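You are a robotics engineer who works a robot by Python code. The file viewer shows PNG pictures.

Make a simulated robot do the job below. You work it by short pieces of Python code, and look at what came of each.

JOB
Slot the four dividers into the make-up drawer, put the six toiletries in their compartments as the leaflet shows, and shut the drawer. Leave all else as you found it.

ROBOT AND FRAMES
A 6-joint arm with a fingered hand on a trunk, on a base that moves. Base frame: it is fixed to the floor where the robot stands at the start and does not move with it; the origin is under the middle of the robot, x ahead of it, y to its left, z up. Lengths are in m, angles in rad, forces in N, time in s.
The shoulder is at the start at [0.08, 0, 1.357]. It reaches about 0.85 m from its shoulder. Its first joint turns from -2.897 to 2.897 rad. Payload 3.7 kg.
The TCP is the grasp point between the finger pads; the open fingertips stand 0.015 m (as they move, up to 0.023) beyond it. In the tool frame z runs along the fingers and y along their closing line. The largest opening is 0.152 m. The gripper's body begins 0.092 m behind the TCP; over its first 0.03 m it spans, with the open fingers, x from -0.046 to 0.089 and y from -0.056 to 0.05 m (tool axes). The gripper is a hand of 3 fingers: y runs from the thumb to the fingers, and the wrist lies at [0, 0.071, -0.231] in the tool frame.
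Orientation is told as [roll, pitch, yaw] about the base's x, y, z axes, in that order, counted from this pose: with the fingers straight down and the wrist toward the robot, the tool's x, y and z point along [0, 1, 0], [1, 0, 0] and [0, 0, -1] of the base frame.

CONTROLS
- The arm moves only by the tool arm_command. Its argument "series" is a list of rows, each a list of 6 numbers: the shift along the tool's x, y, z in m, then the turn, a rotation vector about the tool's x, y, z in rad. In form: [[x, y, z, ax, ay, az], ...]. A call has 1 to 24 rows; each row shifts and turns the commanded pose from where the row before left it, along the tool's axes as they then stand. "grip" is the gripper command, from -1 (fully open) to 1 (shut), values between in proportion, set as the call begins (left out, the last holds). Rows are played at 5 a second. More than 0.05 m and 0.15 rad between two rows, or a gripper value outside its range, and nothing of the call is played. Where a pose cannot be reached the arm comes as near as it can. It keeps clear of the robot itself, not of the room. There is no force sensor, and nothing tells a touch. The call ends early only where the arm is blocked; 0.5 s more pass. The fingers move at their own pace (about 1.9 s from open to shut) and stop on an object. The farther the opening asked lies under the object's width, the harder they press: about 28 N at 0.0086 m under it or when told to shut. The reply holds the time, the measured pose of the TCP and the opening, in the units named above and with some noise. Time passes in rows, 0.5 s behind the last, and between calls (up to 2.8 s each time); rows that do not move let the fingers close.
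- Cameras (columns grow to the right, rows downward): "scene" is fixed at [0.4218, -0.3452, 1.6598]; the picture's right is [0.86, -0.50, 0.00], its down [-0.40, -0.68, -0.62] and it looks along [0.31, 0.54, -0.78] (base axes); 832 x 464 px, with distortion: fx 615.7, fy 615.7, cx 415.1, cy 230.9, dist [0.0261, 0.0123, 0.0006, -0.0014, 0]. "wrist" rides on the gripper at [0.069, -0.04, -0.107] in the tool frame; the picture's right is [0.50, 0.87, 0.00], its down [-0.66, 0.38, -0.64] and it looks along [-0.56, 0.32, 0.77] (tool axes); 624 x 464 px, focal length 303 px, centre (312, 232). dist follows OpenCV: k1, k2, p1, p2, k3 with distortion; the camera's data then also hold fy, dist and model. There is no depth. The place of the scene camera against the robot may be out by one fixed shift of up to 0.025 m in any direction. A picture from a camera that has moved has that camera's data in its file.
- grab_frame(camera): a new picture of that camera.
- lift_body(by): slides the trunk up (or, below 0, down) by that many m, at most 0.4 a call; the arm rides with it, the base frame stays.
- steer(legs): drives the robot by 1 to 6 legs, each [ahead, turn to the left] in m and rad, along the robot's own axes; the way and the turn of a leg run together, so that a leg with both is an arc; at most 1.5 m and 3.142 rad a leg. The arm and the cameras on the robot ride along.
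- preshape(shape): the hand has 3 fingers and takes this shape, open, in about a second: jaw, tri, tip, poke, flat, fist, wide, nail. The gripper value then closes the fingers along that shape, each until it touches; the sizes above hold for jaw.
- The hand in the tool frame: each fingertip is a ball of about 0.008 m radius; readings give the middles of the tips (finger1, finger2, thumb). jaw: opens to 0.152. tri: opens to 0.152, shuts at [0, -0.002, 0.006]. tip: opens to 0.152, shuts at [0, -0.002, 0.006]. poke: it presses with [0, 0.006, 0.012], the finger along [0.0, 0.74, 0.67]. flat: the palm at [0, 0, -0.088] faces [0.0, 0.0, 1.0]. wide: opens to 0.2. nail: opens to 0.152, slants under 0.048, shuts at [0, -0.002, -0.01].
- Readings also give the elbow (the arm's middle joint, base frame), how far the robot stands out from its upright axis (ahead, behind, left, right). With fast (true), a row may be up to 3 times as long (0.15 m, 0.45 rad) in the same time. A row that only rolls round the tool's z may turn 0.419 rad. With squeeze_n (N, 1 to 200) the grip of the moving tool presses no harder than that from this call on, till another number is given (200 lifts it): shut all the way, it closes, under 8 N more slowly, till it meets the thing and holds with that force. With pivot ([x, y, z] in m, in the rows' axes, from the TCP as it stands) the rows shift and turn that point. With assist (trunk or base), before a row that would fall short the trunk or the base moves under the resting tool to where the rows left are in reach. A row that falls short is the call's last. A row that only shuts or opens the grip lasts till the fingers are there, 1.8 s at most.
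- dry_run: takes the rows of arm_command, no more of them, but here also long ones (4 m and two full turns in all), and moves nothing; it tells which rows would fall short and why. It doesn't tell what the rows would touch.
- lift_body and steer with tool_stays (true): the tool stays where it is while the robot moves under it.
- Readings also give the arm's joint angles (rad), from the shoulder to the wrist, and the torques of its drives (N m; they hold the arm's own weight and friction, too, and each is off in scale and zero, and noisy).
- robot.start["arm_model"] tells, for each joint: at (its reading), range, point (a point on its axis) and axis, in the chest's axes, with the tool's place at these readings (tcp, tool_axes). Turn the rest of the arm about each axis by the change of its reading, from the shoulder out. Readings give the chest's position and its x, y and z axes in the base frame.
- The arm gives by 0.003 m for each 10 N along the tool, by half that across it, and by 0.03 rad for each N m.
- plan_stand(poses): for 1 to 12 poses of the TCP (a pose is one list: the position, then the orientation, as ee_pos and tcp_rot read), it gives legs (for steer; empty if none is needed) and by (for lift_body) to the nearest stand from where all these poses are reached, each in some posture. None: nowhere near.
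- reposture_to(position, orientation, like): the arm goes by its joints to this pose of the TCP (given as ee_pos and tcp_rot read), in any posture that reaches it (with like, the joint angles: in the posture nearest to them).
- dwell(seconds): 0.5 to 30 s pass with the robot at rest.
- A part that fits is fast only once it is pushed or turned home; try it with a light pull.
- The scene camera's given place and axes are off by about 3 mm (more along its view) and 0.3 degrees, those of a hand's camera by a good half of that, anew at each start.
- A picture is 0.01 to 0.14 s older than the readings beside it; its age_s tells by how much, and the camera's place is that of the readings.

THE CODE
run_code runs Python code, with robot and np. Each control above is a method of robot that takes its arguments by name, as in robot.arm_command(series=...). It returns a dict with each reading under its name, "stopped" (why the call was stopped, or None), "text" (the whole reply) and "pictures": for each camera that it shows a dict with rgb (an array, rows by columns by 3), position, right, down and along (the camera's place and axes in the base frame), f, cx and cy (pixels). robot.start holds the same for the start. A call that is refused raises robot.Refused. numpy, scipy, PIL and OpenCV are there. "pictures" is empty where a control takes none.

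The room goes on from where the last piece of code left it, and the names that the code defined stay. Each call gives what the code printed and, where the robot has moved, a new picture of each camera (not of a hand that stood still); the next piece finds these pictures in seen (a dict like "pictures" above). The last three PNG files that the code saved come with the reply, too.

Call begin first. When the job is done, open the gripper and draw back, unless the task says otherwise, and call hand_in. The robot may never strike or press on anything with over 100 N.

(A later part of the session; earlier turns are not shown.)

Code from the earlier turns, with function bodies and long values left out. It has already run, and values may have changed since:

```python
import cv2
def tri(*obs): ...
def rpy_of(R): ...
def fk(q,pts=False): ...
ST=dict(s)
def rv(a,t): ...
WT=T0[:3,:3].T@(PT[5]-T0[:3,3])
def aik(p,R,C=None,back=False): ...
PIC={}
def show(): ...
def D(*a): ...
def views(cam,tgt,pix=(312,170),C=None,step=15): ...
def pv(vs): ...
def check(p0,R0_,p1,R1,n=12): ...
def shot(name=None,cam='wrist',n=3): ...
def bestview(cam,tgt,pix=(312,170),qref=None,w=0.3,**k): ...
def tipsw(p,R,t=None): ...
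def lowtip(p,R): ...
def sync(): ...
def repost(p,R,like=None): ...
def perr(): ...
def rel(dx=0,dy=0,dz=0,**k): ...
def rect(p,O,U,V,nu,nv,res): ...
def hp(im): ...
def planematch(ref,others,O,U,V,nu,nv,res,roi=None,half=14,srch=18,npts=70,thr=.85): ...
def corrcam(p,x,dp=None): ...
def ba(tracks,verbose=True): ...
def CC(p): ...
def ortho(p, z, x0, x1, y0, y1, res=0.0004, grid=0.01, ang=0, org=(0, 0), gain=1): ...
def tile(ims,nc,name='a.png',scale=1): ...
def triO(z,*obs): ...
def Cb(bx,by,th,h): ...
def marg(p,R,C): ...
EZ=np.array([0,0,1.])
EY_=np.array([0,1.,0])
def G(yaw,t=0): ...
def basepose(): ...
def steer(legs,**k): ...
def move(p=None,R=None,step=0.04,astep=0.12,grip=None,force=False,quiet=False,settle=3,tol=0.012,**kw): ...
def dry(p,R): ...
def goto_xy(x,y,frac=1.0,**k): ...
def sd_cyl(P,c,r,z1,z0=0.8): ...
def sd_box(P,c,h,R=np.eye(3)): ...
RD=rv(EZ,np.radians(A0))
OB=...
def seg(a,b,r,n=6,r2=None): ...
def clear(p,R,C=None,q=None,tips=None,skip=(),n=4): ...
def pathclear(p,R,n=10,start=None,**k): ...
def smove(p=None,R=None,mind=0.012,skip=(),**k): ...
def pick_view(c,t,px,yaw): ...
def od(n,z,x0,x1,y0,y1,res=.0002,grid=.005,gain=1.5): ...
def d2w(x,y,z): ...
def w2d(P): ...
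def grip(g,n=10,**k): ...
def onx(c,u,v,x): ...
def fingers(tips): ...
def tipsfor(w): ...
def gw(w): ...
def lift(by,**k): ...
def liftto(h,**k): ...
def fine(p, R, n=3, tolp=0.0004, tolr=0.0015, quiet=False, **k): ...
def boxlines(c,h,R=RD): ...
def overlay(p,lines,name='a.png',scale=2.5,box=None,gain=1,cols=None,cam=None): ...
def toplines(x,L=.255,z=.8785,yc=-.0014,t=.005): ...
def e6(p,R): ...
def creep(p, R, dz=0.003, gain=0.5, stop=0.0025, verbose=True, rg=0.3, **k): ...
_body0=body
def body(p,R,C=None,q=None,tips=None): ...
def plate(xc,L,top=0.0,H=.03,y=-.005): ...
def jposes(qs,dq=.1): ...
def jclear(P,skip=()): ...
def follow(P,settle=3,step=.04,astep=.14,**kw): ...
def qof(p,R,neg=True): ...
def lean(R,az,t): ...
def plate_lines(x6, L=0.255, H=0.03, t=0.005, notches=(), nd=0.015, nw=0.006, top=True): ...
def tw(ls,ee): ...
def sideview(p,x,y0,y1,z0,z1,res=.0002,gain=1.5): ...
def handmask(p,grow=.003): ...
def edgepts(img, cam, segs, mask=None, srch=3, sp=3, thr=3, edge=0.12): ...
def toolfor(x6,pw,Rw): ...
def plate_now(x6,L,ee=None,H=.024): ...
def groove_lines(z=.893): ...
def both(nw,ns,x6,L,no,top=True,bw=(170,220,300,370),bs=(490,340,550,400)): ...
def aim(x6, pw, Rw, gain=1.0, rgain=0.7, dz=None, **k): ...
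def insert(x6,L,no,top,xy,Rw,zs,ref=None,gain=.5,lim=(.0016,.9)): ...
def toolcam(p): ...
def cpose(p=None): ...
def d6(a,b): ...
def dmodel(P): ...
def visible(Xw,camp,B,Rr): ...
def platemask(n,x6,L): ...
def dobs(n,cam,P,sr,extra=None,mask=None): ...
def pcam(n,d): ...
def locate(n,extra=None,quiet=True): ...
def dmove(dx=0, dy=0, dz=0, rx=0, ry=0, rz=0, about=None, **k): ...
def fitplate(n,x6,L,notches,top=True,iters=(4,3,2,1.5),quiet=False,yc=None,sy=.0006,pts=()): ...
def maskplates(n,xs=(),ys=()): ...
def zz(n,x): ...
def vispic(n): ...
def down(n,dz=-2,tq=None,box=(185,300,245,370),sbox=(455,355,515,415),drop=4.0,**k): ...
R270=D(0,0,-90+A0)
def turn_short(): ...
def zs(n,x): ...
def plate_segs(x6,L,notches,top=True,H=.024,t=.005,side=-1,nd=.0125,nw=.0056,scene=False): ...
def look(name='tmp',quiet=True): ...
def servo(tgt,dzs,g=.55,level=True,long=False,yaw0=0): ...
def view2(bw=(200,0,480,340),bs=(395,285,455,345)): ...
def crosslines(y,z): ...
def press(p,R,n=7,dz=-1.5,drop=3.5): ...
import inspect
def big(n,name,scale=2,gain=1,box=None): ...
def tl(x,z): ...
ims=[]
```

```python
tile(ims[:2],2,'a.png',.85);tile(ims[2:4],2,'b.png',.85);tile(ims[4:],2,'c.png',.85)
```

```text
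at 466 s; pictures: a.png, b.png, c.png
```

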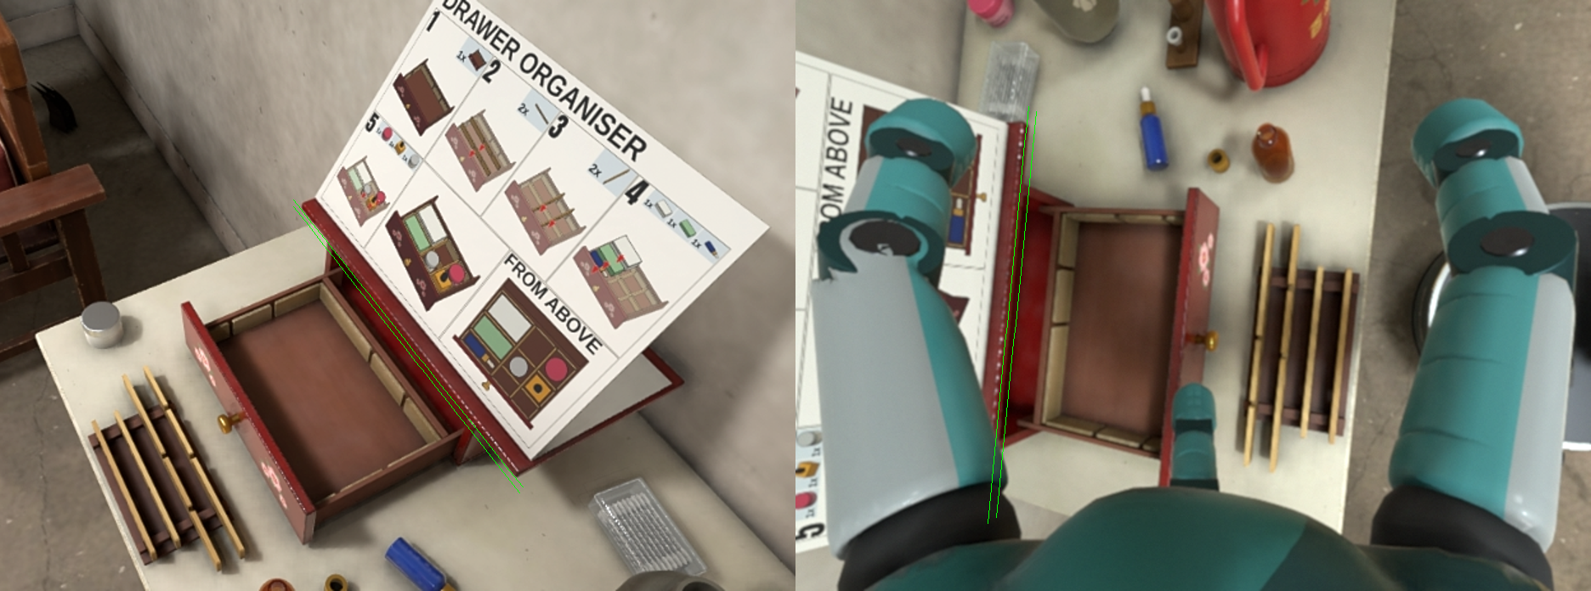

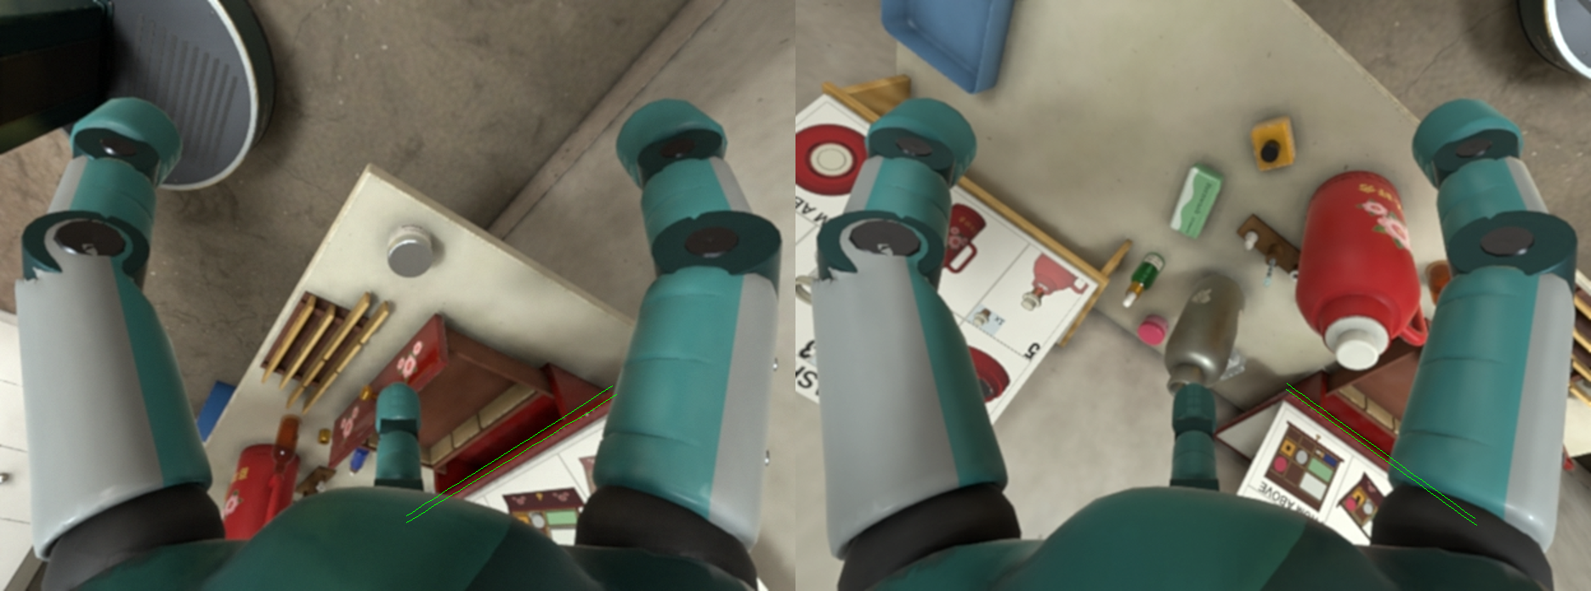

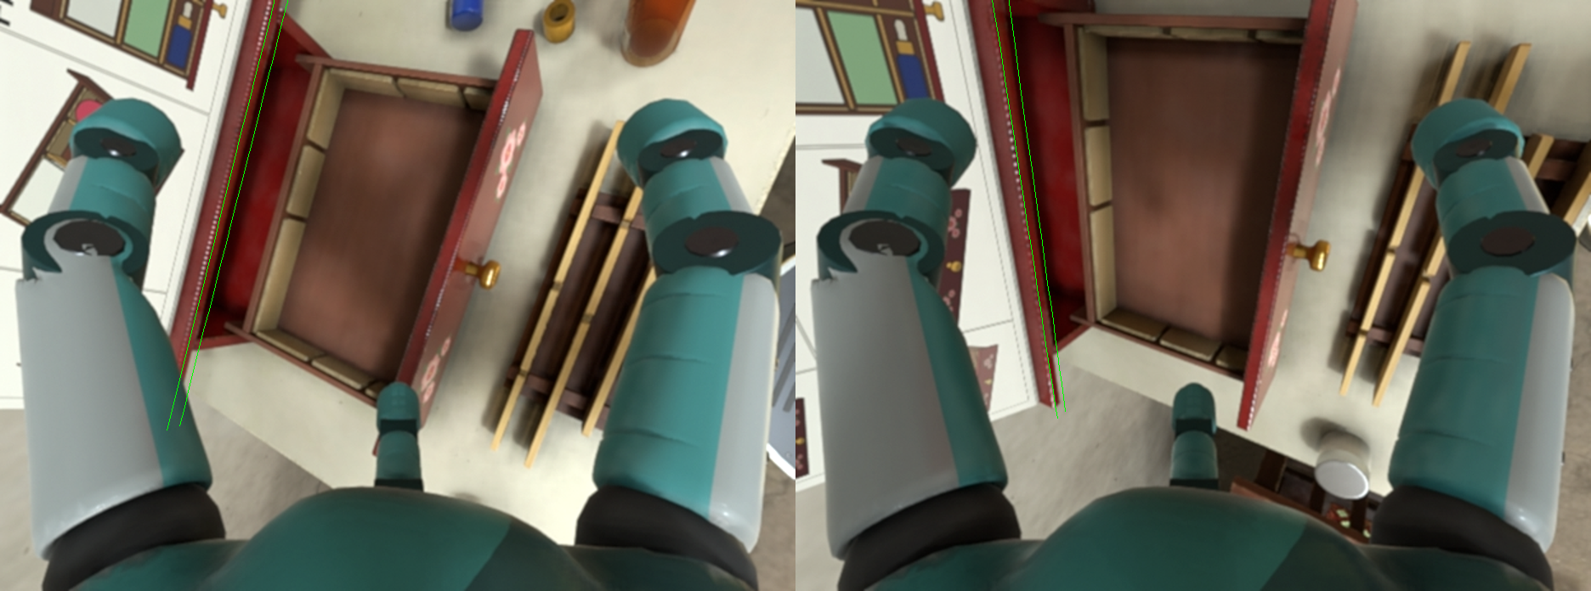

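```python
ims=[od(n,z,.07,.15,-.24,-.12,res=.0003,grid=.01,gain=1.8) for z in (.94,.955) for n in ('s0','v1','v2','v3')]
ims+=[od(n,z,.07,.15,-.24,-.12,res=.0003,grid=.01,gain=1.8) for z in (.94,.955) for n in ('q0','c5','h7','h0')]
tile(ims,4,'a.png',1)
```

```text
at 466 s; pictures: a.png
```

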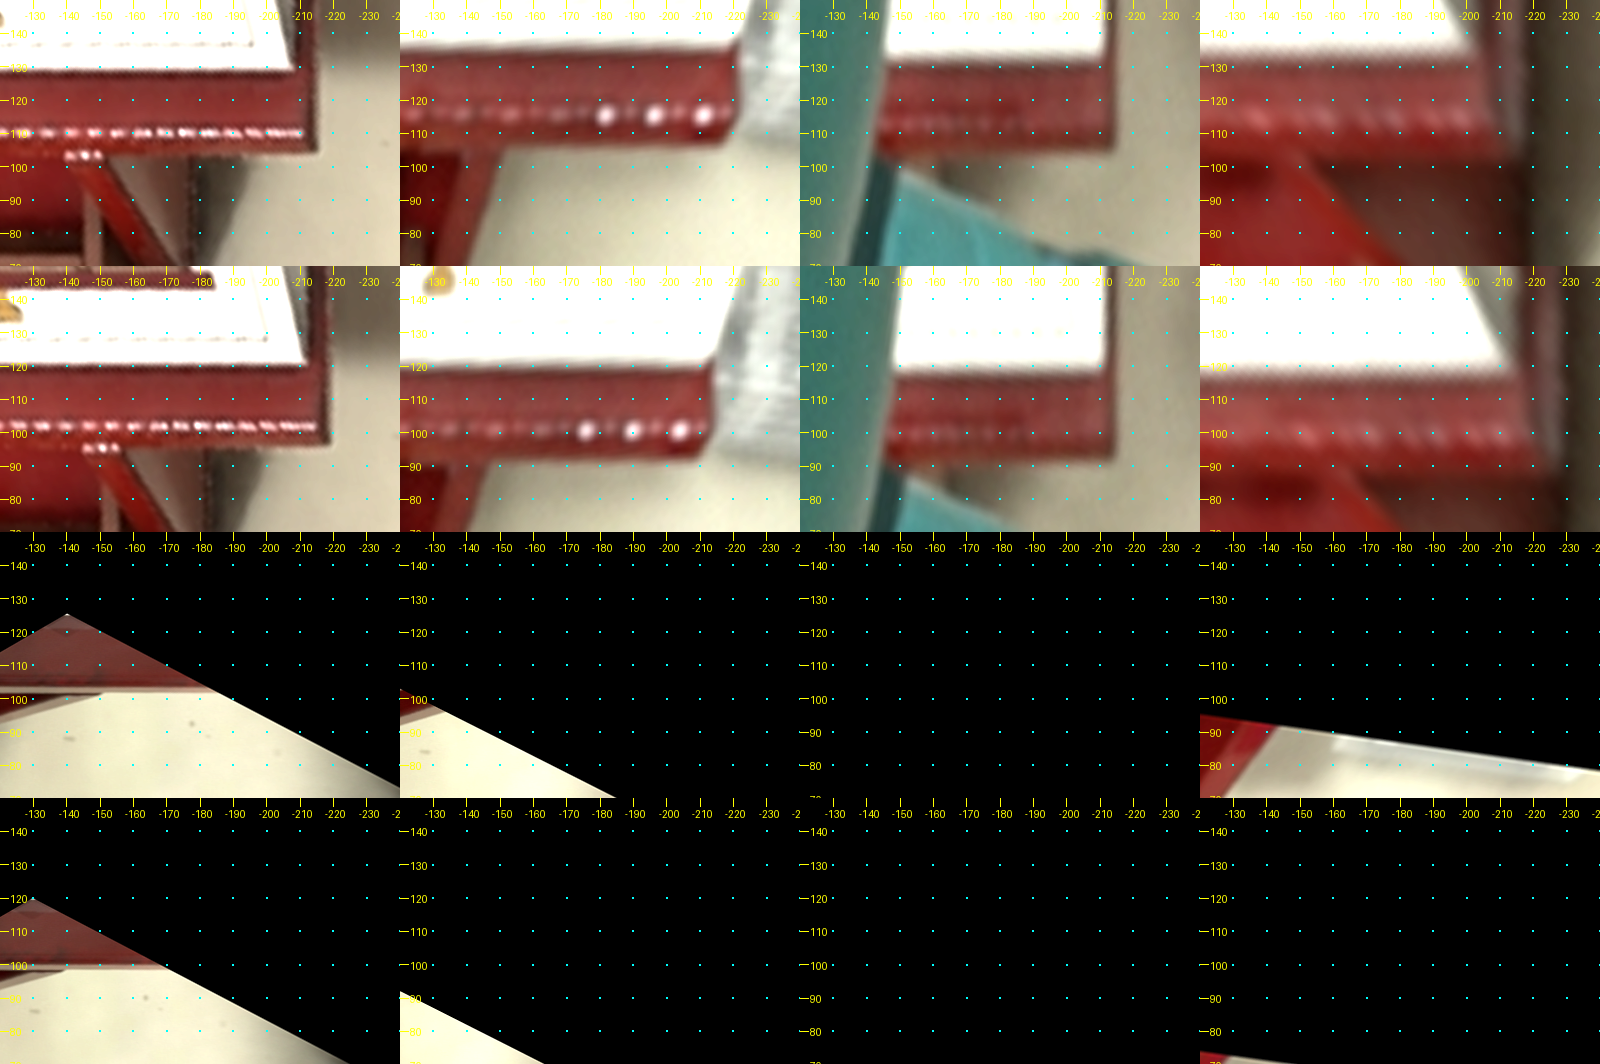

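```python
def Rz(a): return rv(EZ,np.radians(a))
def dbox(x0,x1,y0,y1,z0,z1):
    c=d2w((x0+x1)/2000,(y0+y1)/2000,(z0+z1)/2000);h=np.array([x1-x0,y1-y0,z1-z0])/2000
    return lambda P:sd_box(P,c,h,RD)
def union(*fs): return lambda P:np.min([f(P) for f in fs],axis=0)
def wbox(c,h,a=0): 
    R=Rz(a);return lambda P:sd_box(P,c,h,R)
def wcyl(c,r,z1): return lambda P:sd_cyl(P,c,r,z1)
OB['case']=union(dbox(102,330,-215,213,941.5,954),dbox(102,320,-152,150,845,942))
Rl=RD@rv(EY_,np.radians(30));cl=d2w(.120,-.001,.953)+Rl@[.002,0,.15]
OB['leaflet']=lambda P:sd_box(P,cl,(.003,.213,.15),Rl)
OB['drawer']=union(dbox(85.4,95,-136,133,850,898.7),dbox(-90,120,127.6,133.5,850,898.7),dbox(-90,120,-136,-130.4,850,898.7),
  dbox(81,86,-130,127,850,892.8),dbox(-90,-86,-130,127,850,892.8),dbox(-90,85,123,128,850,892.8),dbox(-90,85,-131,-126,850,892.8),dbox(-90,85,-131,128,850,865.5))
OB['div']=union(*[dbox(x-2.5,x+2.5,-130,127,865,889.5) for x in(11.7,-48)],*[dbox(-89,84,y-2.5,y+2.5,865,889.5) for y in(6.3,-63.5)])
OB['rack']=dbox(-255,-175,-100,100,845,866)
OB['table']=lambda P:sd_box(P,(.76,-.5,.828),(.31,.815,.02),RD)
OB['brush']=union(wbox((.672,-.343,.86),(.022,.065,.012),-2),wcyl((.675,-.343),.012,.955),wcyl((.675,-.30),.012,.90),wcyl((.675,-.385),.012,.915))
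OB['gdrop']=wcyl((.85,-.48),.018,.955)
Rl2=RD@rv(EY_,np.radians(30));cl2=np.array([.85,-.75,.90])+Rl2@[.002,0,.15]
OB['leaflet2']=union(lambda P:sd_box(P,cl2,(.004,.215,.15),Rl2),wbox((.92,-.75,.875),(.10,.22,.03),-2))
OB['gold']=wcyl((.62,-.15),.013,.875)
OB['pink']=wcyl((.974,-.398),.027,.888)
OB['swab']=wbox((.935,-.278,.8615),(.0285,.0525,.0135),-8.7)
OB['green']=wbox((.688,-.478,.8615),(.0515,.022,.0135),9.7)
OB['amber']=union(wbox((.556,-.444,.862),(.024,.024,.014),40),wcyl((.556,-.444),.011,.897))
OB['blue']=wbox((.71,-.19,.861),(.013,.05,.013),15)
def oblines():
    L=[]
    def cyl(c,r,z0,z1):
        for z in (z0,z1):
            a=np.linspace(0,2*np.pi,13);P=np.c_[c[0]+r*np.cos(a),c[1]+r*np.sin(a),a*0+z];L.extend(zip(P[:-1],P[1:]))
    cyl((.85,-.48),.018,.848,.955);cyl((.84,-.377),.045,.848,1.01);cyl((.84,-.377),.022,1.05,1.05);cyl((.974,-.398),.027,.848,.888);cyl((.572,-.308),.066,.848,1.06);cyl((.572,-.308),.04,1.115,1.115)
    for c,R in((cl,Rl),(cl2,Rl2)):
        P=[c+R@[0,a*.213,b*.15] for a,b in((1,1),(1,-1),(-1,-1),(-1,1),(1,1))];L.extend(zip(P[:-1],P[1:]))
    return L
overlay('v2',oblines(),'a.png',scale=2);overlay('v3',oblines(),'b.png',scale=2);overlay('s0',oblines(),'c.png',scale=1.5);
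```

```text
at 466 s; pictures: a.png, b.png, c.png
```

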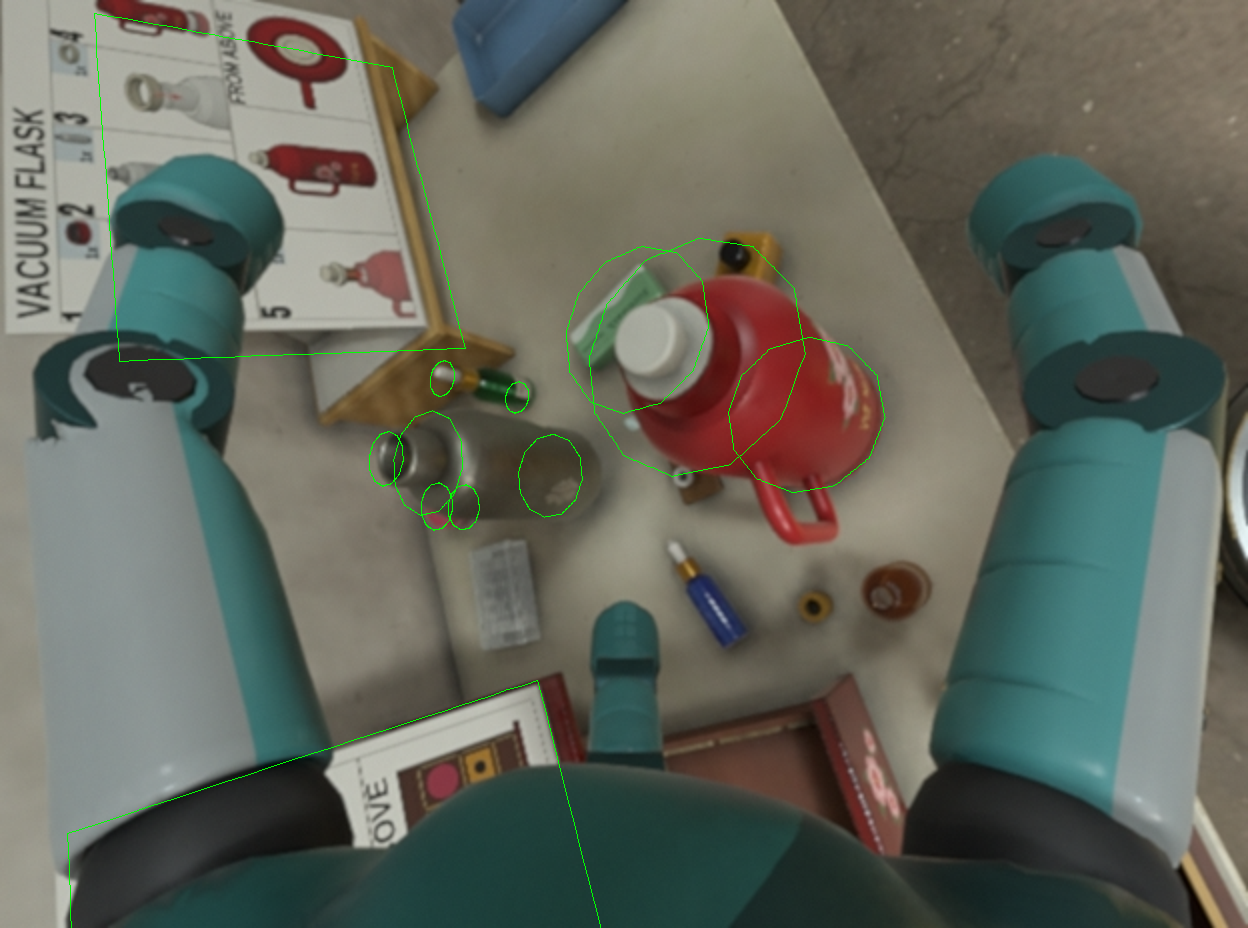

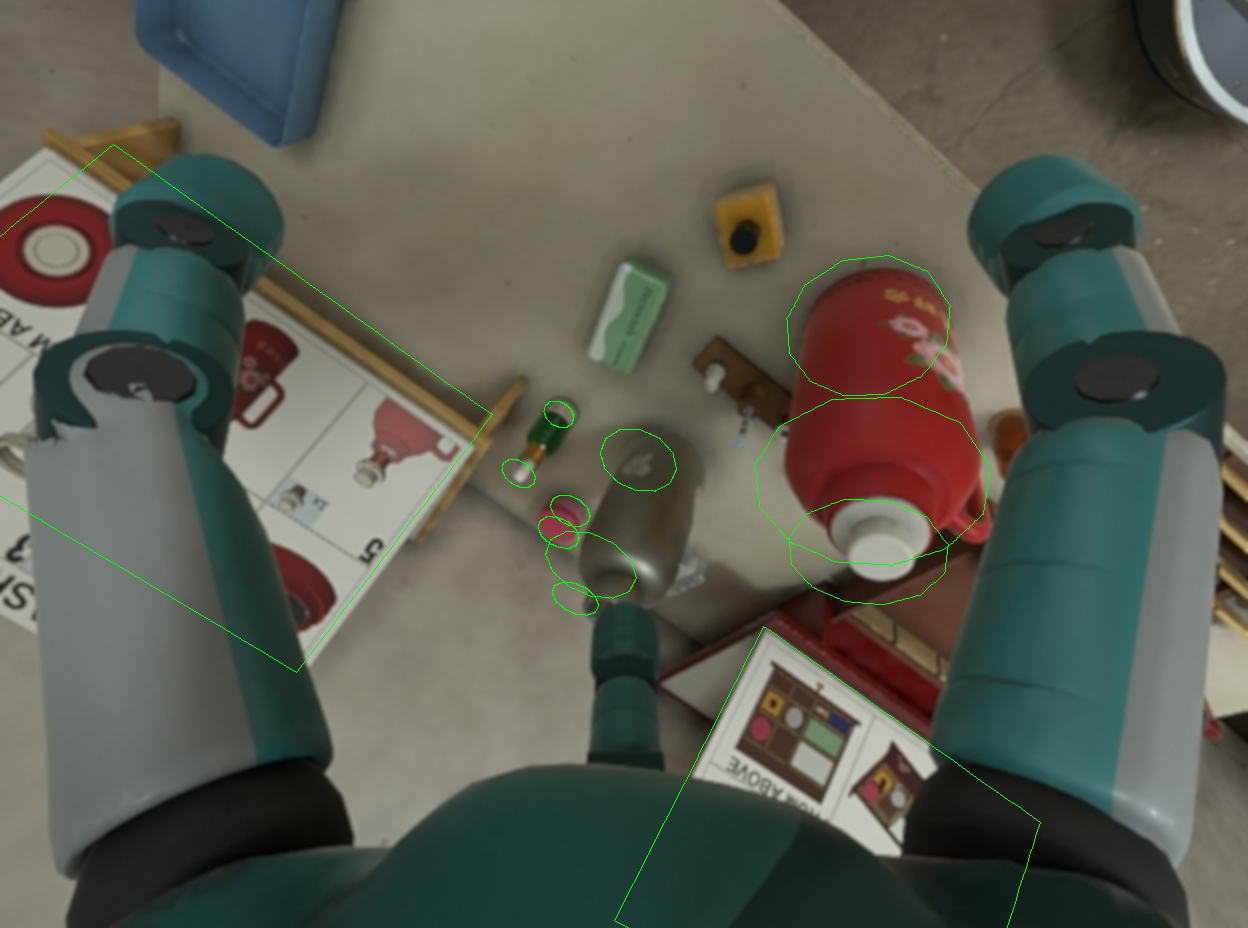

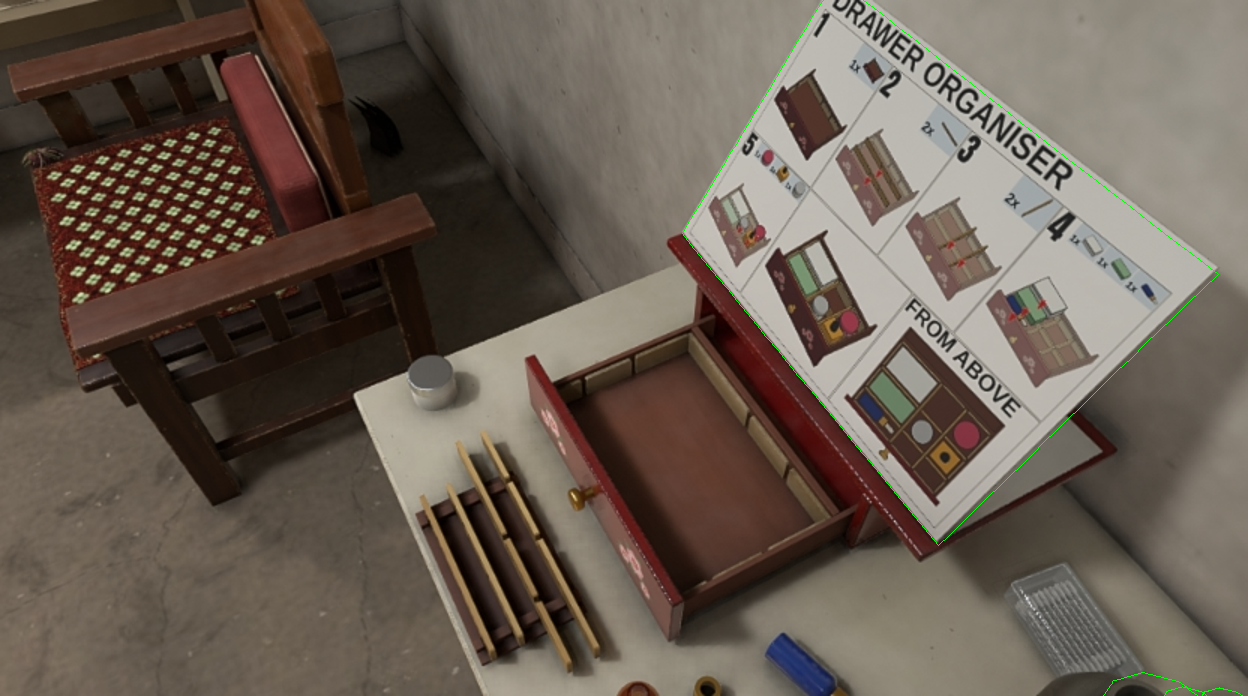

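```python
def T2(*o): 
    X,e=tri(*[(CC(n),u/2-.5,v/2-.5) for n,u,v in o]);return np.round(X,4),np.round(e*1000,1)
print('steel mouth',T2(('v2',396,458),('v3',610,603)))
print('steel logo',T2(('v2',562,491),('v3',638,463),('v1',452,6)))
print('leaf2',T2(('v2',428,325),('v3',474,447)),T2(('v2',355,22),('v3',50,150)))
print('flask',T2(('v2',645,340),('v3',880,556)))
print('gdrop',T2(('v2',440,373),('v3',520,477)))
print('pink',T2(('v3',558,522),('v1',299,3)))
big('v2','a.png',scale=5,box=(170,170,330,290));big('v3','b.png',scale=5,box=(230,180,390,330));big('v1','c.png',scale=5,box=(120,0,290,110));
```

```text
steel mouth (array([ 0.803 , -0.3585,  1.0657]), array([4.2, 4.2]))
steel logo (array([ 0.8281, -0.3698,  0.8563]), array([17.5,  9.7, 10.4]))
leaf2 (array([ 0.8346, -0.5286,  0.9712]), array([0.6, 0.6])) (array([ 0.8184, -0.9446,  0.9729]), array([0.9, 0.9]))
flask (array([ 0.5687, -0.3008,  1.1125]), array([0.1, 0.1]))
gdrop (array([ 0.8393, -0.4773,  0.967 ]), array([0.1, 0.1]))
pink (array([ 0.9825, -0.4039,  0.8676]), array([0.5, 0.5]))
at 466 s; pictures: a.png, b.png, c.png
```

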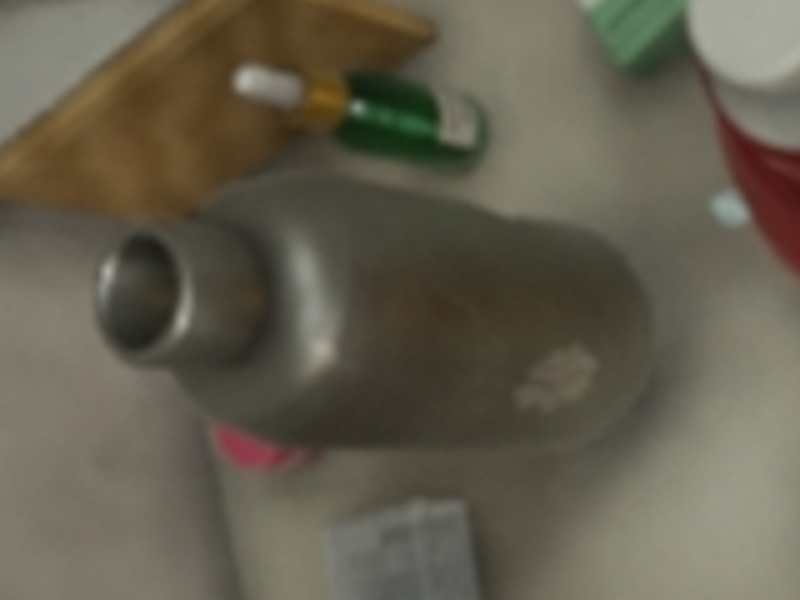

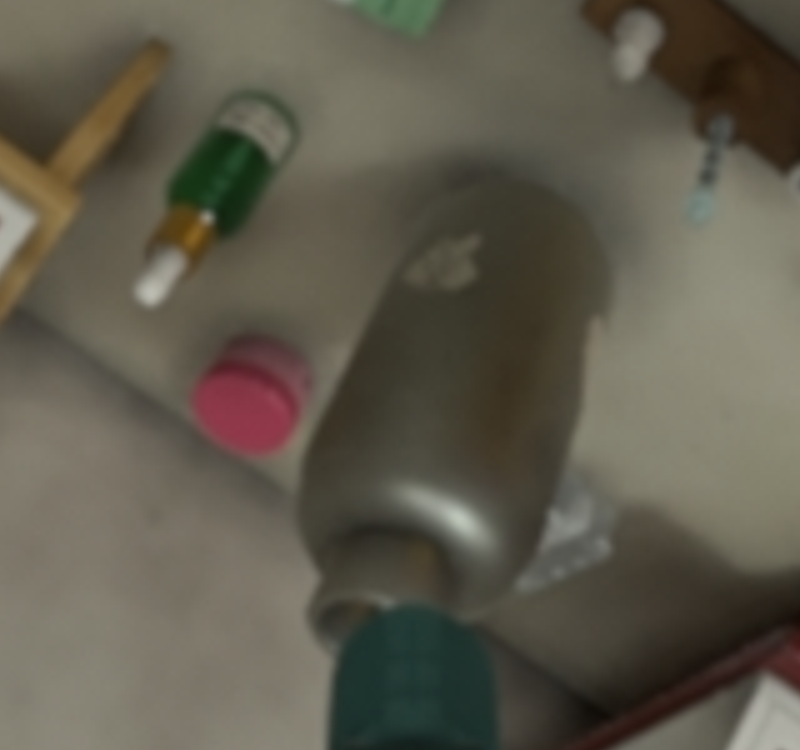

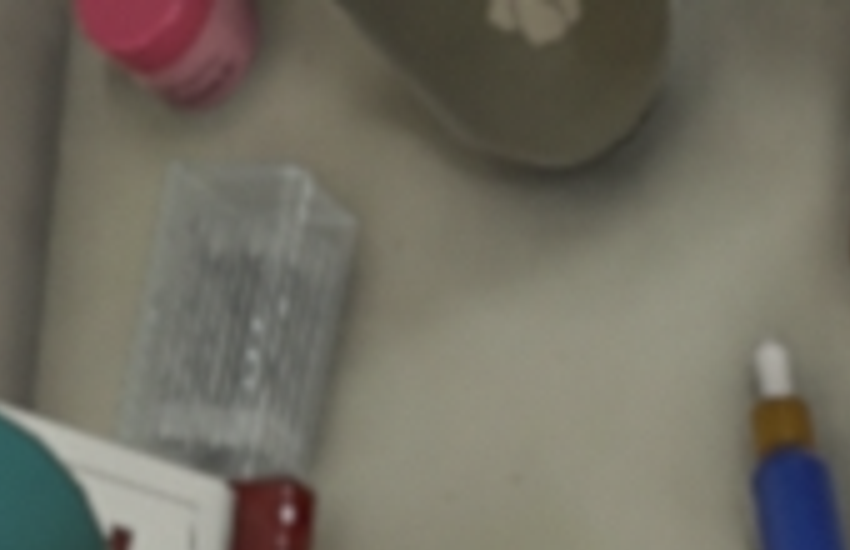

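```python
X,e=T2(('v2',396,457),('v3',601,611));print(X,e)
SB=X[:2]
OB['steel']=union(wcyl(SB,.05,1.025),wcyl(SB,.022,X[2]+.003))
OB['flask']=union(wcyl((.569,-.302),.066,1.05),wcyl((.569,-.302),.036,1.115))
OB['gdrop']=wcyl((.8393,-.4773),.018,.97)
cl2=np.array([.8265,-.7366,.972])+Rl2@[.002,0,.15]
OB['leaflet2']=union(lambda P:sd_box(P,cl2,(.004,.213,.15),Rl2),wbox((.915,-.74,.91),(.11,.217,.063),-2))
def cyl(c,r,*zs):
    L=[]
    for z in zs:
        a=np.linspace(0,2*np.pi,17);P=np.c_[c[0]+r*np.cos(a),c[1]+r*np.sin(a),a*0+z];L.extend(zip(P[:-1],P[1:]))
    return L
def oblines():
    L=cyl((.8393,-.4773),.018,.848,.97)+cyl(SB,.05,.848,1.025)+cyl(SB,.022,X[2])+cyl((.98,-.403),.027,.848,.878)+cyl((.569,-.302),.066,.848,1.05)+cyl((.569,-.302),.036,1.115)
    for c,R in((cl,Rl),(cl2,Rl2)):
        P=[c+R@[0,a*.213,b*.15] for a,b in((1,1),(1,-1),(-1,-1),(-1,1),(1,1))];L.extend(zip(P[:-1],P[1:]))
    return L
overlay('v2',oblines(),'a.png',scale=2,box=(0,0,470,330));overlay('v3',oblines(),'b.png',scale=2,box=(100,80,520,380));overlay('v1',oblines(),'c.png',scale=3,box=(100,0,450,150));
```

```text
[ 0.8071 -0.3605  1.0684] [0.7 0.7]
at 466 s; pictures: a.png, b.png, c.png
```

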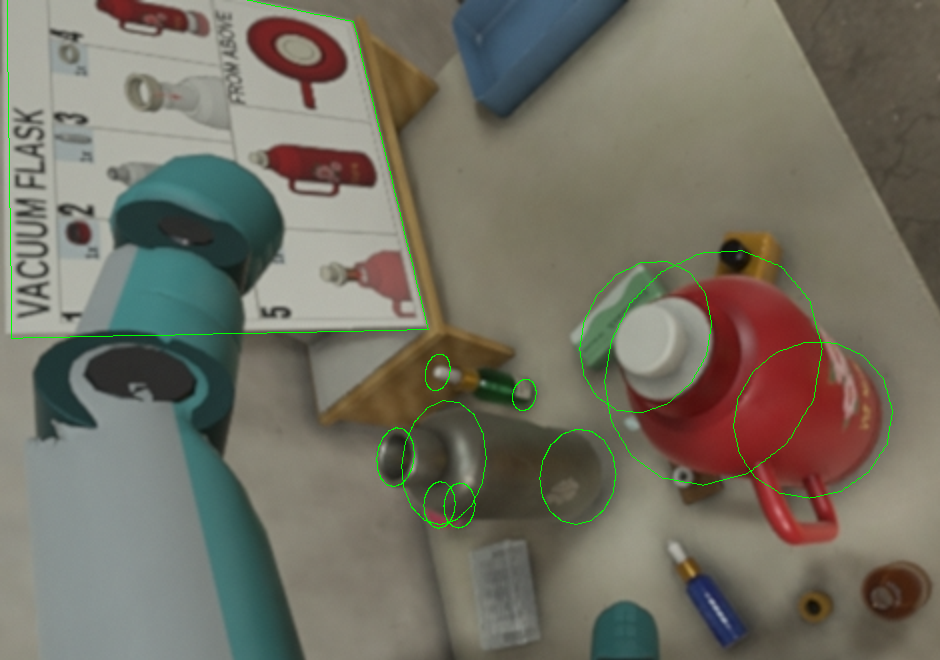

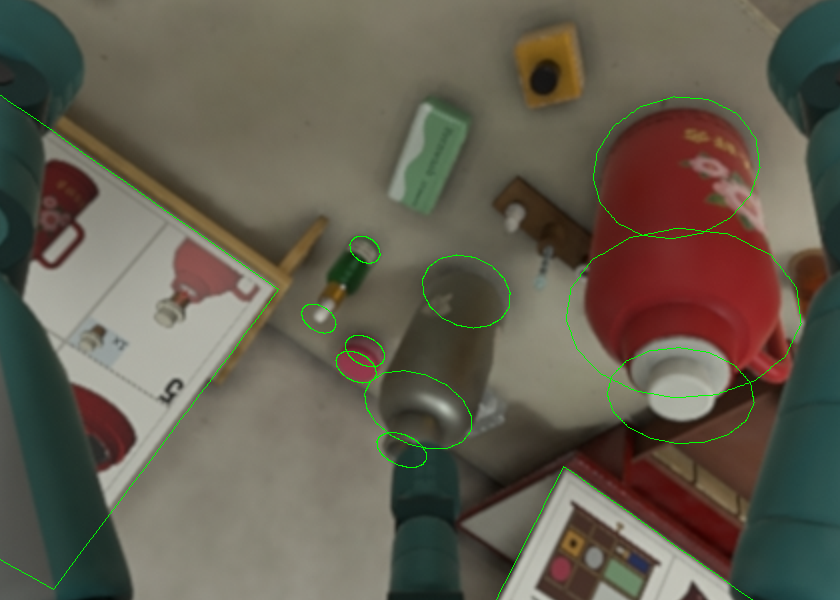

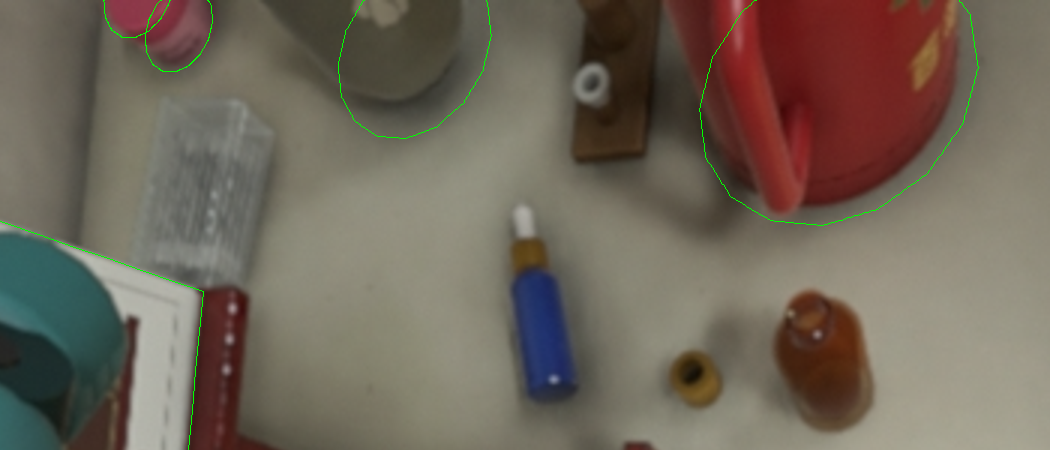

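```python
OB['pink']=wcyl((.98,-.403),.027,.88)
def handbody(p,R,tips):
    B={'wrist':seg(p+R@WT,p+R@[0,0.0,-.135],.05,4),'palm':[(p+R@[0,0,-.125],.052)],'cam':[(p+R@[.072,-.042,-.115],.025)]};f=[]
    for t,dj,mj,b in fingers(np.array(tips)):
        t,dj,mj,b=[p+R@x for x in (t,dj,mj,b)]
        f+=seg(t,dj,.008,4,.0095)+seg(dj,mj,.0095,6,.0105)+seg(mj,b,.0105,7,.012)
    B['fing']=f;return B
def hclear(p,R,tips,skip=(),n=4):
    out=[]
    for k,v in handbody(np.array(p),R,tips).items():
        P=np.array([a for a,b in v]);r=np.array([b for a,b in v])
        out+=[(round(float((f(P)-r).min())*1000,1),k,o) for o,f in OB.items() if o not in skip]
    return sorted(out)[:n]
def boxgrasp(W,yaw,t,dtop):
    # hand pose in the object's frame (origin: middle of its top; x across), lean t about y (wrist to -x); highest tip centre dtop under the top
    R=lean(D(0,0,yaw),0,t);r=(W+.016)/1.5/np.cos(np.radians(t));w=2*(r-.008)
    T=tipsfor(w)@R.T
    p=np.array([-(T[:,0].max()+T[:,0].min())/2,0,-dtop-T[:,2].max()])
    return p,R,w
def comp(c,Ro,g): return np.array(c)+Ro@g[0],Ro@g[1]
for yaw in range(0,360,60):
  for t in (0,7):
    g=boxgrasp(.057,yaw,t,.007)
    a=comp((.935,-.278,.875),Rz(-8.7),g);b=comp(d2w(.0465,.066,.9145),RD,g)
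    print(yaw,t,round(g[2],3),'pick',hclear(*a,tipsfor(g[2]+.024),('swab',),3),'\n       place',hclear(*b,tipsfor(g[2]+.008),(),4))
```

```text
0 0 0.081 pick [(-36.0, 'wrist', 'wall'), (12.0, 'fing', 'table'), (15.2, 'cam', 'case')] 
       place [(0.8, 'fing', 'drawer'), (3.9, 'fing', 'case'), (10.3, 'fing', 'div'), (21.0, 'fing', 'leaflet')]
0 7 0.082 pick [(-6.8, 'wrist', 'wall'), (1.6, 'fing', 'table'), (6.7, 'cam', 'case')] 
       place [(1.1, 'fing', 'div'), (1.1, 'fing', 'drawer'), (9.0, 'fing', 'case'), (26.9, 'fing', 'leaflet')]
60 0 0.081 pick [(0.3, 'wrist', 'leaflet'), (12.0, 'fing', 'table'), (16.0, 'wrist', 'wall')] 
       place [(-0.9, 'fing', 'case'), (0.8, 'fing', 'drawer'), (10.0, 'fing', 'div'), (16.0, 'fing', 'leaflet')]
60 7 0.082 pick [(-14.2, 'wrist', 'leaflet'), (2.3, 'fing', 'table'), (20.0, 'fing', 'steel')] 
       place [(0.9, 'fing', 'div'), (1.3, 'fing', 'drawer'), (5.1, 'fing', 'case'), (22.2, 'fing', 'leaflet')]
120 0 0.081 pick [(-17.7, 'wrist', 'leaflet'), (12.0, 'fing', 'table'), (14.4, 'cam', 'steel')] 
       place [(0.8, 'fing', 'drawer'), (3.9, 'fing', 'case'), (10.3, 'fing', 'div'), (21.0, 'fing', 'leaflet')]
120 7 0.082 pick [(-14.4, 'wrist', 'leaflet'), (0.9, 'cam', 'steel'), (1.6, 'fing', 'table')] 
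       place [(1.1, 'fing', 'div'), (1.1, 'fing', 'drawer'), (9.0, 'fing', 'case'), (26.9, 'fing', 'leaflet')]
180 0 0.081 pick [(12.0, 'fing', 'table'), (25.2, 'fing', 'steel'), (29.3, 'wrist', 'steel')] 
       place [(-0.9, 'fing', 'case'), (0.8, 'fing', 'drawer'), (10.0, 'fing', 'div'), (16.0, 'fing', 'leaflet')]
180 7 0.082 pick [(2.3, 'fing', 'table'), (15.2, 'wrist', 'steel'), (20.0, 'fing', 'steel')] 
       place [(0.9, 'fing', 'div'), (1.3, 'fing', 'drawer'), (5.1, 'fing', 'case'), (22.2, 'fing', 'leaflet')]
240 0 0.081 pick [(-23.6, 'cam', 'wall'), (12.0, 'fing', 'table'), (31.4, 'fing', 'pink')] 
       place [(-7.3, 'cam', 'leaflet'), (0.8, 'fing', 'drawer'), (3.9, 'fing', 'case'), (10.3, 'fing', 'div')]
240 7 0.082 pick [(-8.3, 'cam', 'wall'), (1.6, 'fing', 'table'), (7.1, 'wrist', 'steel')] 
       place [(1.1, 'fing', 'div'), (1.1, 'fing', 'drawer'), (9.0, 'fing', 'case'), (9.1, 'cam', 'leaflet')]
300 0 0.081 pick [(12.0, 'fing', 'table'), (18.9, 'cam', 'case'), (25.2, 'fing', 'steel')] 
       place [(-0.9, 'fing', 'case'), (0.8, 'fing', 'drawer'), (10.0, 'fing', 'div'), (16.0, 'fing', 'leaflet')]
300 7 0.082 pick [(2.3, 'fing', 'table'), (16.3, 'cam', 'case'), (20.0, 'fing', 'steel')] 
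       place [(0.9, 'fing', 'div'), (1.3, 'fing', 'drawer'), (5.1, 'fing', 'case'), (22.2, 'fing', 'leaflet')]
at 466 s; pictures: none, as the robot has not moved
```

```python
def armclear(p,R,C,q):
    T,P=fk(q,True);P=P@C[:3,:3].T+C[:3,3];w=p+R@WT
    v=seg(P[1],P[3],.065)+seg(P[3],w,.06,r2=.05);X=np.array([a for a,b in v]);r=np.array([b for a,b in v])
    return min((float((OB[o](X)-r).min()),o) for o in('flask','handle','steel','leaflet','leaflet2','brown','wall'))
def standscore(poses,bx,by,th,h):
    C=Cb(bx,by,np.radians(th),h);m=9;c=(9,'')
    for p,R in poses:
        o=aik(p,R,C)
        if not o: return -9,-9,c
        m=min(m,marg(p,R,C))
        if m<0: return m,m,c
        c=min(c,armclear(p,R,C,o[0][1]))
    return min(m/.25,c[0]/.04),m,c
def search(poses,bxs=(.2,.28,.34,.40),bys=np.arange(-.9,.21,.05),ths=(0,),hs=(1.38,1.43,1.475),n=6):
    out=[(standscore(poses,bx,by,th,h),bx,round(by,2),th,h) for bx in bxs for by in bys for th in ths for h in hs]
    out.sort(key=lambda t:-t[0][0])
    for s,*a in out[:n]: print('  %.2f m %.2f c %.3f %s'%(s[0],s[1],*s[2]),a)
def up(a,dz,dx=0,dy=0): return a[0]+np.array([dx,dy,dz]),a[1]
for yaw in (180,300):
    g=boxgrasp(.057,yaw,4,.007)
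    a=comp((.935,-.278,.875),Rz(-8.7),g);b=comp(d2w(.0465,.066,.9145),RD@rv(EY_,np.radians(-3)),g)
    print(yaw,'pick');search([a,up(a,.08)]);print('place');search([b,up(b,.08)]);print('both');search([a,up(a,.08),b,up(b,.08)])
```

```text
180 pick
  0.84 m 0.22 c 0.034 steel [0.34, np.float64(-0.05), 0, 1.43]
  0.84 m 0.28 c 0.034 steel [0.34, np.float64(0.0), 0, 1.38]
  0.84 m 0.26 c 0.034 steel [0.4, np.float64(-0.05), 0, 1.43]
  0.84 m 0.31 c 0.034 steel [0.4, np.float64(-0.05), 0, 1.475]
  0.84 m 0.31 c 0.034 steel [0.4, np.float64(0.0), 0, 1.38]
  0.84 m 0.37 c 0.034 steel [0.4, np.float64(0.0), 0, 1.43]
place
  2.55 m 0.64 c 0.106 handle [0.34, np.float64(-0.15), 0, 1.475]
  2.46 m 0.61 c 0.102 handle [0.28, np.float64(-0.2), 0, 1.43]
  2.45 m 0.63 c 0.098 handle [0.34, np.float64(-0.2), 0, 1.475]
  2.38 m 0.59 c 0.138 handle [0.28, np.float64(-0.15), 0, 1.475]
  2.20 m 0.55 c 0.125 handle [0.34, np.float64(-0.1), 0, 1.475]
  2.19 m 0.55 c 0.131 handle [0.28, np.float64(-0.2), 0, 1.475]
both
  0.84 m 0.22 c 0.034 steel [0.34, np.float64(-0.05), 0, 1.43]
  0.84 m 0.26 c 0.034 steel [0.4, np.float64(-0.05), 0, 1.43]
  0.84 m 0.31 c 0.034 steel [0.4, np.float64(-0.05), 0, 1.475]
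  0.84 m 0.21 c 0.034 steel [0.4, np.float64(0.0), 0, 1.43]
  0.84 m 0.24 c 0.034 steel [0.4, np.float64(0.0), 0, 1.475]
  0.70 m 0.18 c 0.034 steel [0.4, np.float64(-0.1), 0, 1.475]
300 pick
  0.49 m 0.18 c 0.019 steel [0.4, np.float64(-0.4), 0, 1.475]
  0.47 m 0.12 c 0.020 steel [0.4, np.float64(-0.3), 0, 1.475]
  0.45 m 0.18 c 0.018 steel [0.4, np.float64(-0.35), 0, 1.475]
  0.45 m 0.11 c 0.025 steel [0.4, np.float64(-0.45), 0, 1.475]
  0.42 m 0.11 c 0.018 steel [0.4, np.float64(-0.55), 0, 1.43]
  0.27 m 0.07 c 0.027 steel [0.4, np.float64(-0.25), 0, 1.475]
place
  1.73 m 0.43 c 0.093 flask [0.34, np.float64(-0.25), 0, 1.475]
  1.68 m 0.42 c 0.071 flask [0.34, np.float64(-0.3), 0, 1.43]
  1.65 m 0.51 c 0.066 flask [0.4, np.float64(-0.3), 0, 1.475]
  1.63 m 0.41 c 0.065 flask [0.4, np.float64(-0.25), 0, 1.475]
  1.32 m 0.33 c 0.093 handle [0.34, np.float64(-0.2), 0, 1.475]
  1.27 m 0.32 c 0.064 handle [0.4, np.float64(-0.2), 0, 1.475]
both
  0.47 m 0.12 c 0.020 steel [0.4, np.float64(-0.3), 0, 1.475]
  0.45 m 0.18 c 0.018 steel [0.4, np.float64(-0.35), 0, 1.475]
  0.27 m 0.07 c 0.027 steel [0.4, np.float64(-0.25), 0, 1.475]
  0.15 m 0.04 c 0.036 steel [0.4, np.float64(-0.2), 0, 1.475]
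  -0.00 m -0.00 c -0.002 steel [0.34, np.float64(-0.3), 0, 1.38]
  -0.01 m -0.01 c 9.000  [0.4, np.float64(-0.2), 0, 1.38]
at 466 s; pictures: none, as the robot has not moved
```

```python
grip(-1,1)
smove(d2w(-.06,-.02,1.06),R270,mind=.004)
q0=np.array(ST['joint angles'])
for cam in [(.18,.08,1.05),(.15,.1,1.0),(.2,.15,1.05)]:
    vs=views(cam,(.7,0,.15),(312,170),step=10)
    vs.sort(key=lambda v:np.abs(v[3]-q0).sum()-3*min(v[0],.3))
    for m,p,R,q in vs[:3]: print(cam,round(m,2),p.round(3),np.degrees(rpy_of(R)).round(),q.round(2),jclear(jposes([q0,q]))[:2])
```

```text
w 0.1518 [[0.0729, 0.0419, 0.0053], [-0.0728, 0.0423, 0.0055], [0.0, -0.0853, 0.0064]]
clear [(0.006, 'fing', 'front'), (0.029, 'fing', 'case')]
err mm [-0.8 -0.4  0.1] deg [ 0.13  0.34 -0.29] t 468.8 ee [0.6626, 0.0206, 1.0601] rpy deg [ -0.34   0.11 -92.19] w 0.1518 q [0.021, 0.496, 0.0, 1.721, 0.545, -1.719, 2.449] chest [0.2507, -0.3416, 1.4446] base [0.247, -0.3429, 0.642]
(0.18, 0.08, 1.05) 0.34 [0.253 0.055 0.944] [ 18. -16.   5.] [-1.1  -0.02  0.    2.    0.41 -1.67  1.61] [(0.071, 'fing', 'front'), (0.076, 'upper', 'flask')]
(0.18, 0.08, 1.05) 0.17 [0.255 0.057 0.945] [ 13. -14.  15.] [-1.04  0.05  0.    1.94  0.5  -1.83  1.48] [(0.073, 'fing', 'front'), (0.077, 'upper', 'flask')]
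(0.18, 0.08, 1.05) 0.52 [0.251 0.054 0.943] [ 23. -17.  -5.] [-1.18 -0.08  0.    2.03  0.3  -1.49  1.76] [(0.07, 'fing', 'front'), (0.076, 'upper', 'flask')]
(0.15, 0.1, 1.0) 0.39 [0.23  0.074 0.899] [ 13. -17.  12.] [-1.16  0.09  0.    1.72  0.4  -1.61  1.53] [(0.061, 'fing', 'front'), (0.078, 'upper', 'flask')]
(0.15, 0.1, 1.0) 0.24 [0.232 0.076 0.9  ] [  8. -15.  22.] [-1.11  0.16  0.    1.64  0.47 -1.77  1.4 ] [(0.061, 'fing', 'front'), (0.077, 'upper', 'flask')]
(0.15, 0.1, 1.0) 0.56 [0.227 0.072 0.898] [ 18. -19.   2.] [-1.23  0.03  0.    1.77  0.31 -1.45  1.68] [(0.061, 'fing', 'front'), (0.077, 'upper', 'flask')]
(0.2, 0.15, 1.05) 0.24 [0.271 0.117 0.945] [ 13. -14.   8.] [-0.99  0.22  0.    1.72  0.49 -1.77  1.52] [(0.073, 'fing', 'front'), (0.077, 'upper', 'flask')]
(0.2, 0.15, 1.05) 0.39 [0.269 0.116 0.944] [ 17. -15.  -2.] [-1.04  0.15  0.    1.79  0.4  -1.62  1.65] [(0.073, 'fing', 'front'), (0.077, 'upper', 'flask')]
(0.2, 0.15, 1.05) 0.54 [0.266 0.114 0.943] [ 23. -16. -12.] [-1.11  0.1   0.    1.83  0.28 -1.47  1.8 ] [(0.072, 'fing', 'front'), (0.077, 'upper', 'flask')]
at 469 s; pictures: scene, wrist
```

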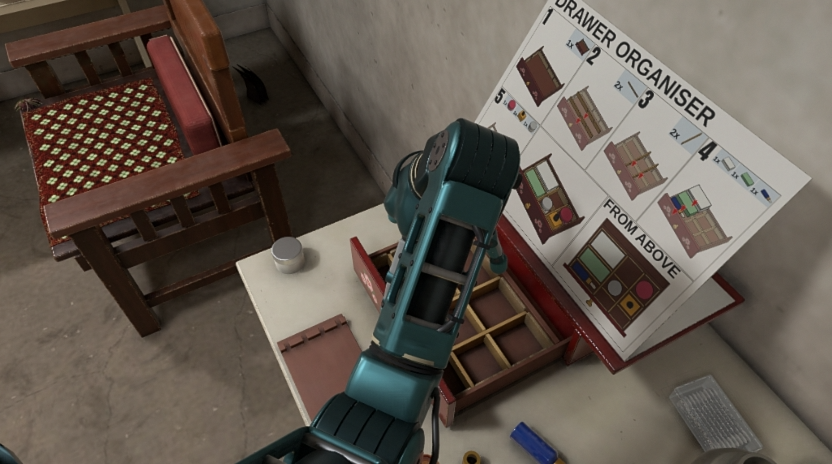

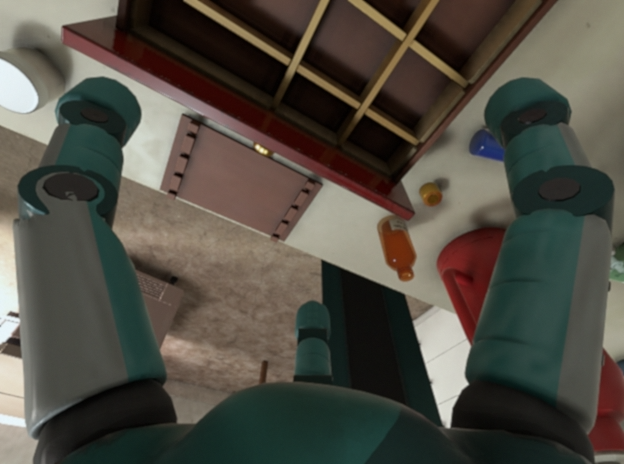

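```python
vs=views((.18,.08,1.05),(.7,0,.15),(312,170),step=10)
vs.sort(key=lambda v:np.abs(v[3]-q0).sum()-3*min(v[0],.3))
follow(jposes([q0,vs[0][3]]));shot('ut1')
L=cyl((.38,-.05),.27,0,.25)+cyl((.247,-.343),.27,.25)+cyl((.40,-.55),.27,0,.25)
overlay('ut1',L,'a.png',scale=2,gain=1.6);
```

```text
err mm [1.4 0.8 1.6] deg [ 0.09  0.03 -0.37] t 474.6 ee [0.2545, 0.056, 0.9456] rpy deg [ 18.28 -15.76   4.47] w 0.1518 q [-1.098, -0.021, 0.0, 2.002, 0.412, -1.667, 1.609] chest [0.2502, -0.3413, 1.4446] base [0.247, -0.3429, 0.642]
at 475 s; pictures: scene, wrist, a.png
```

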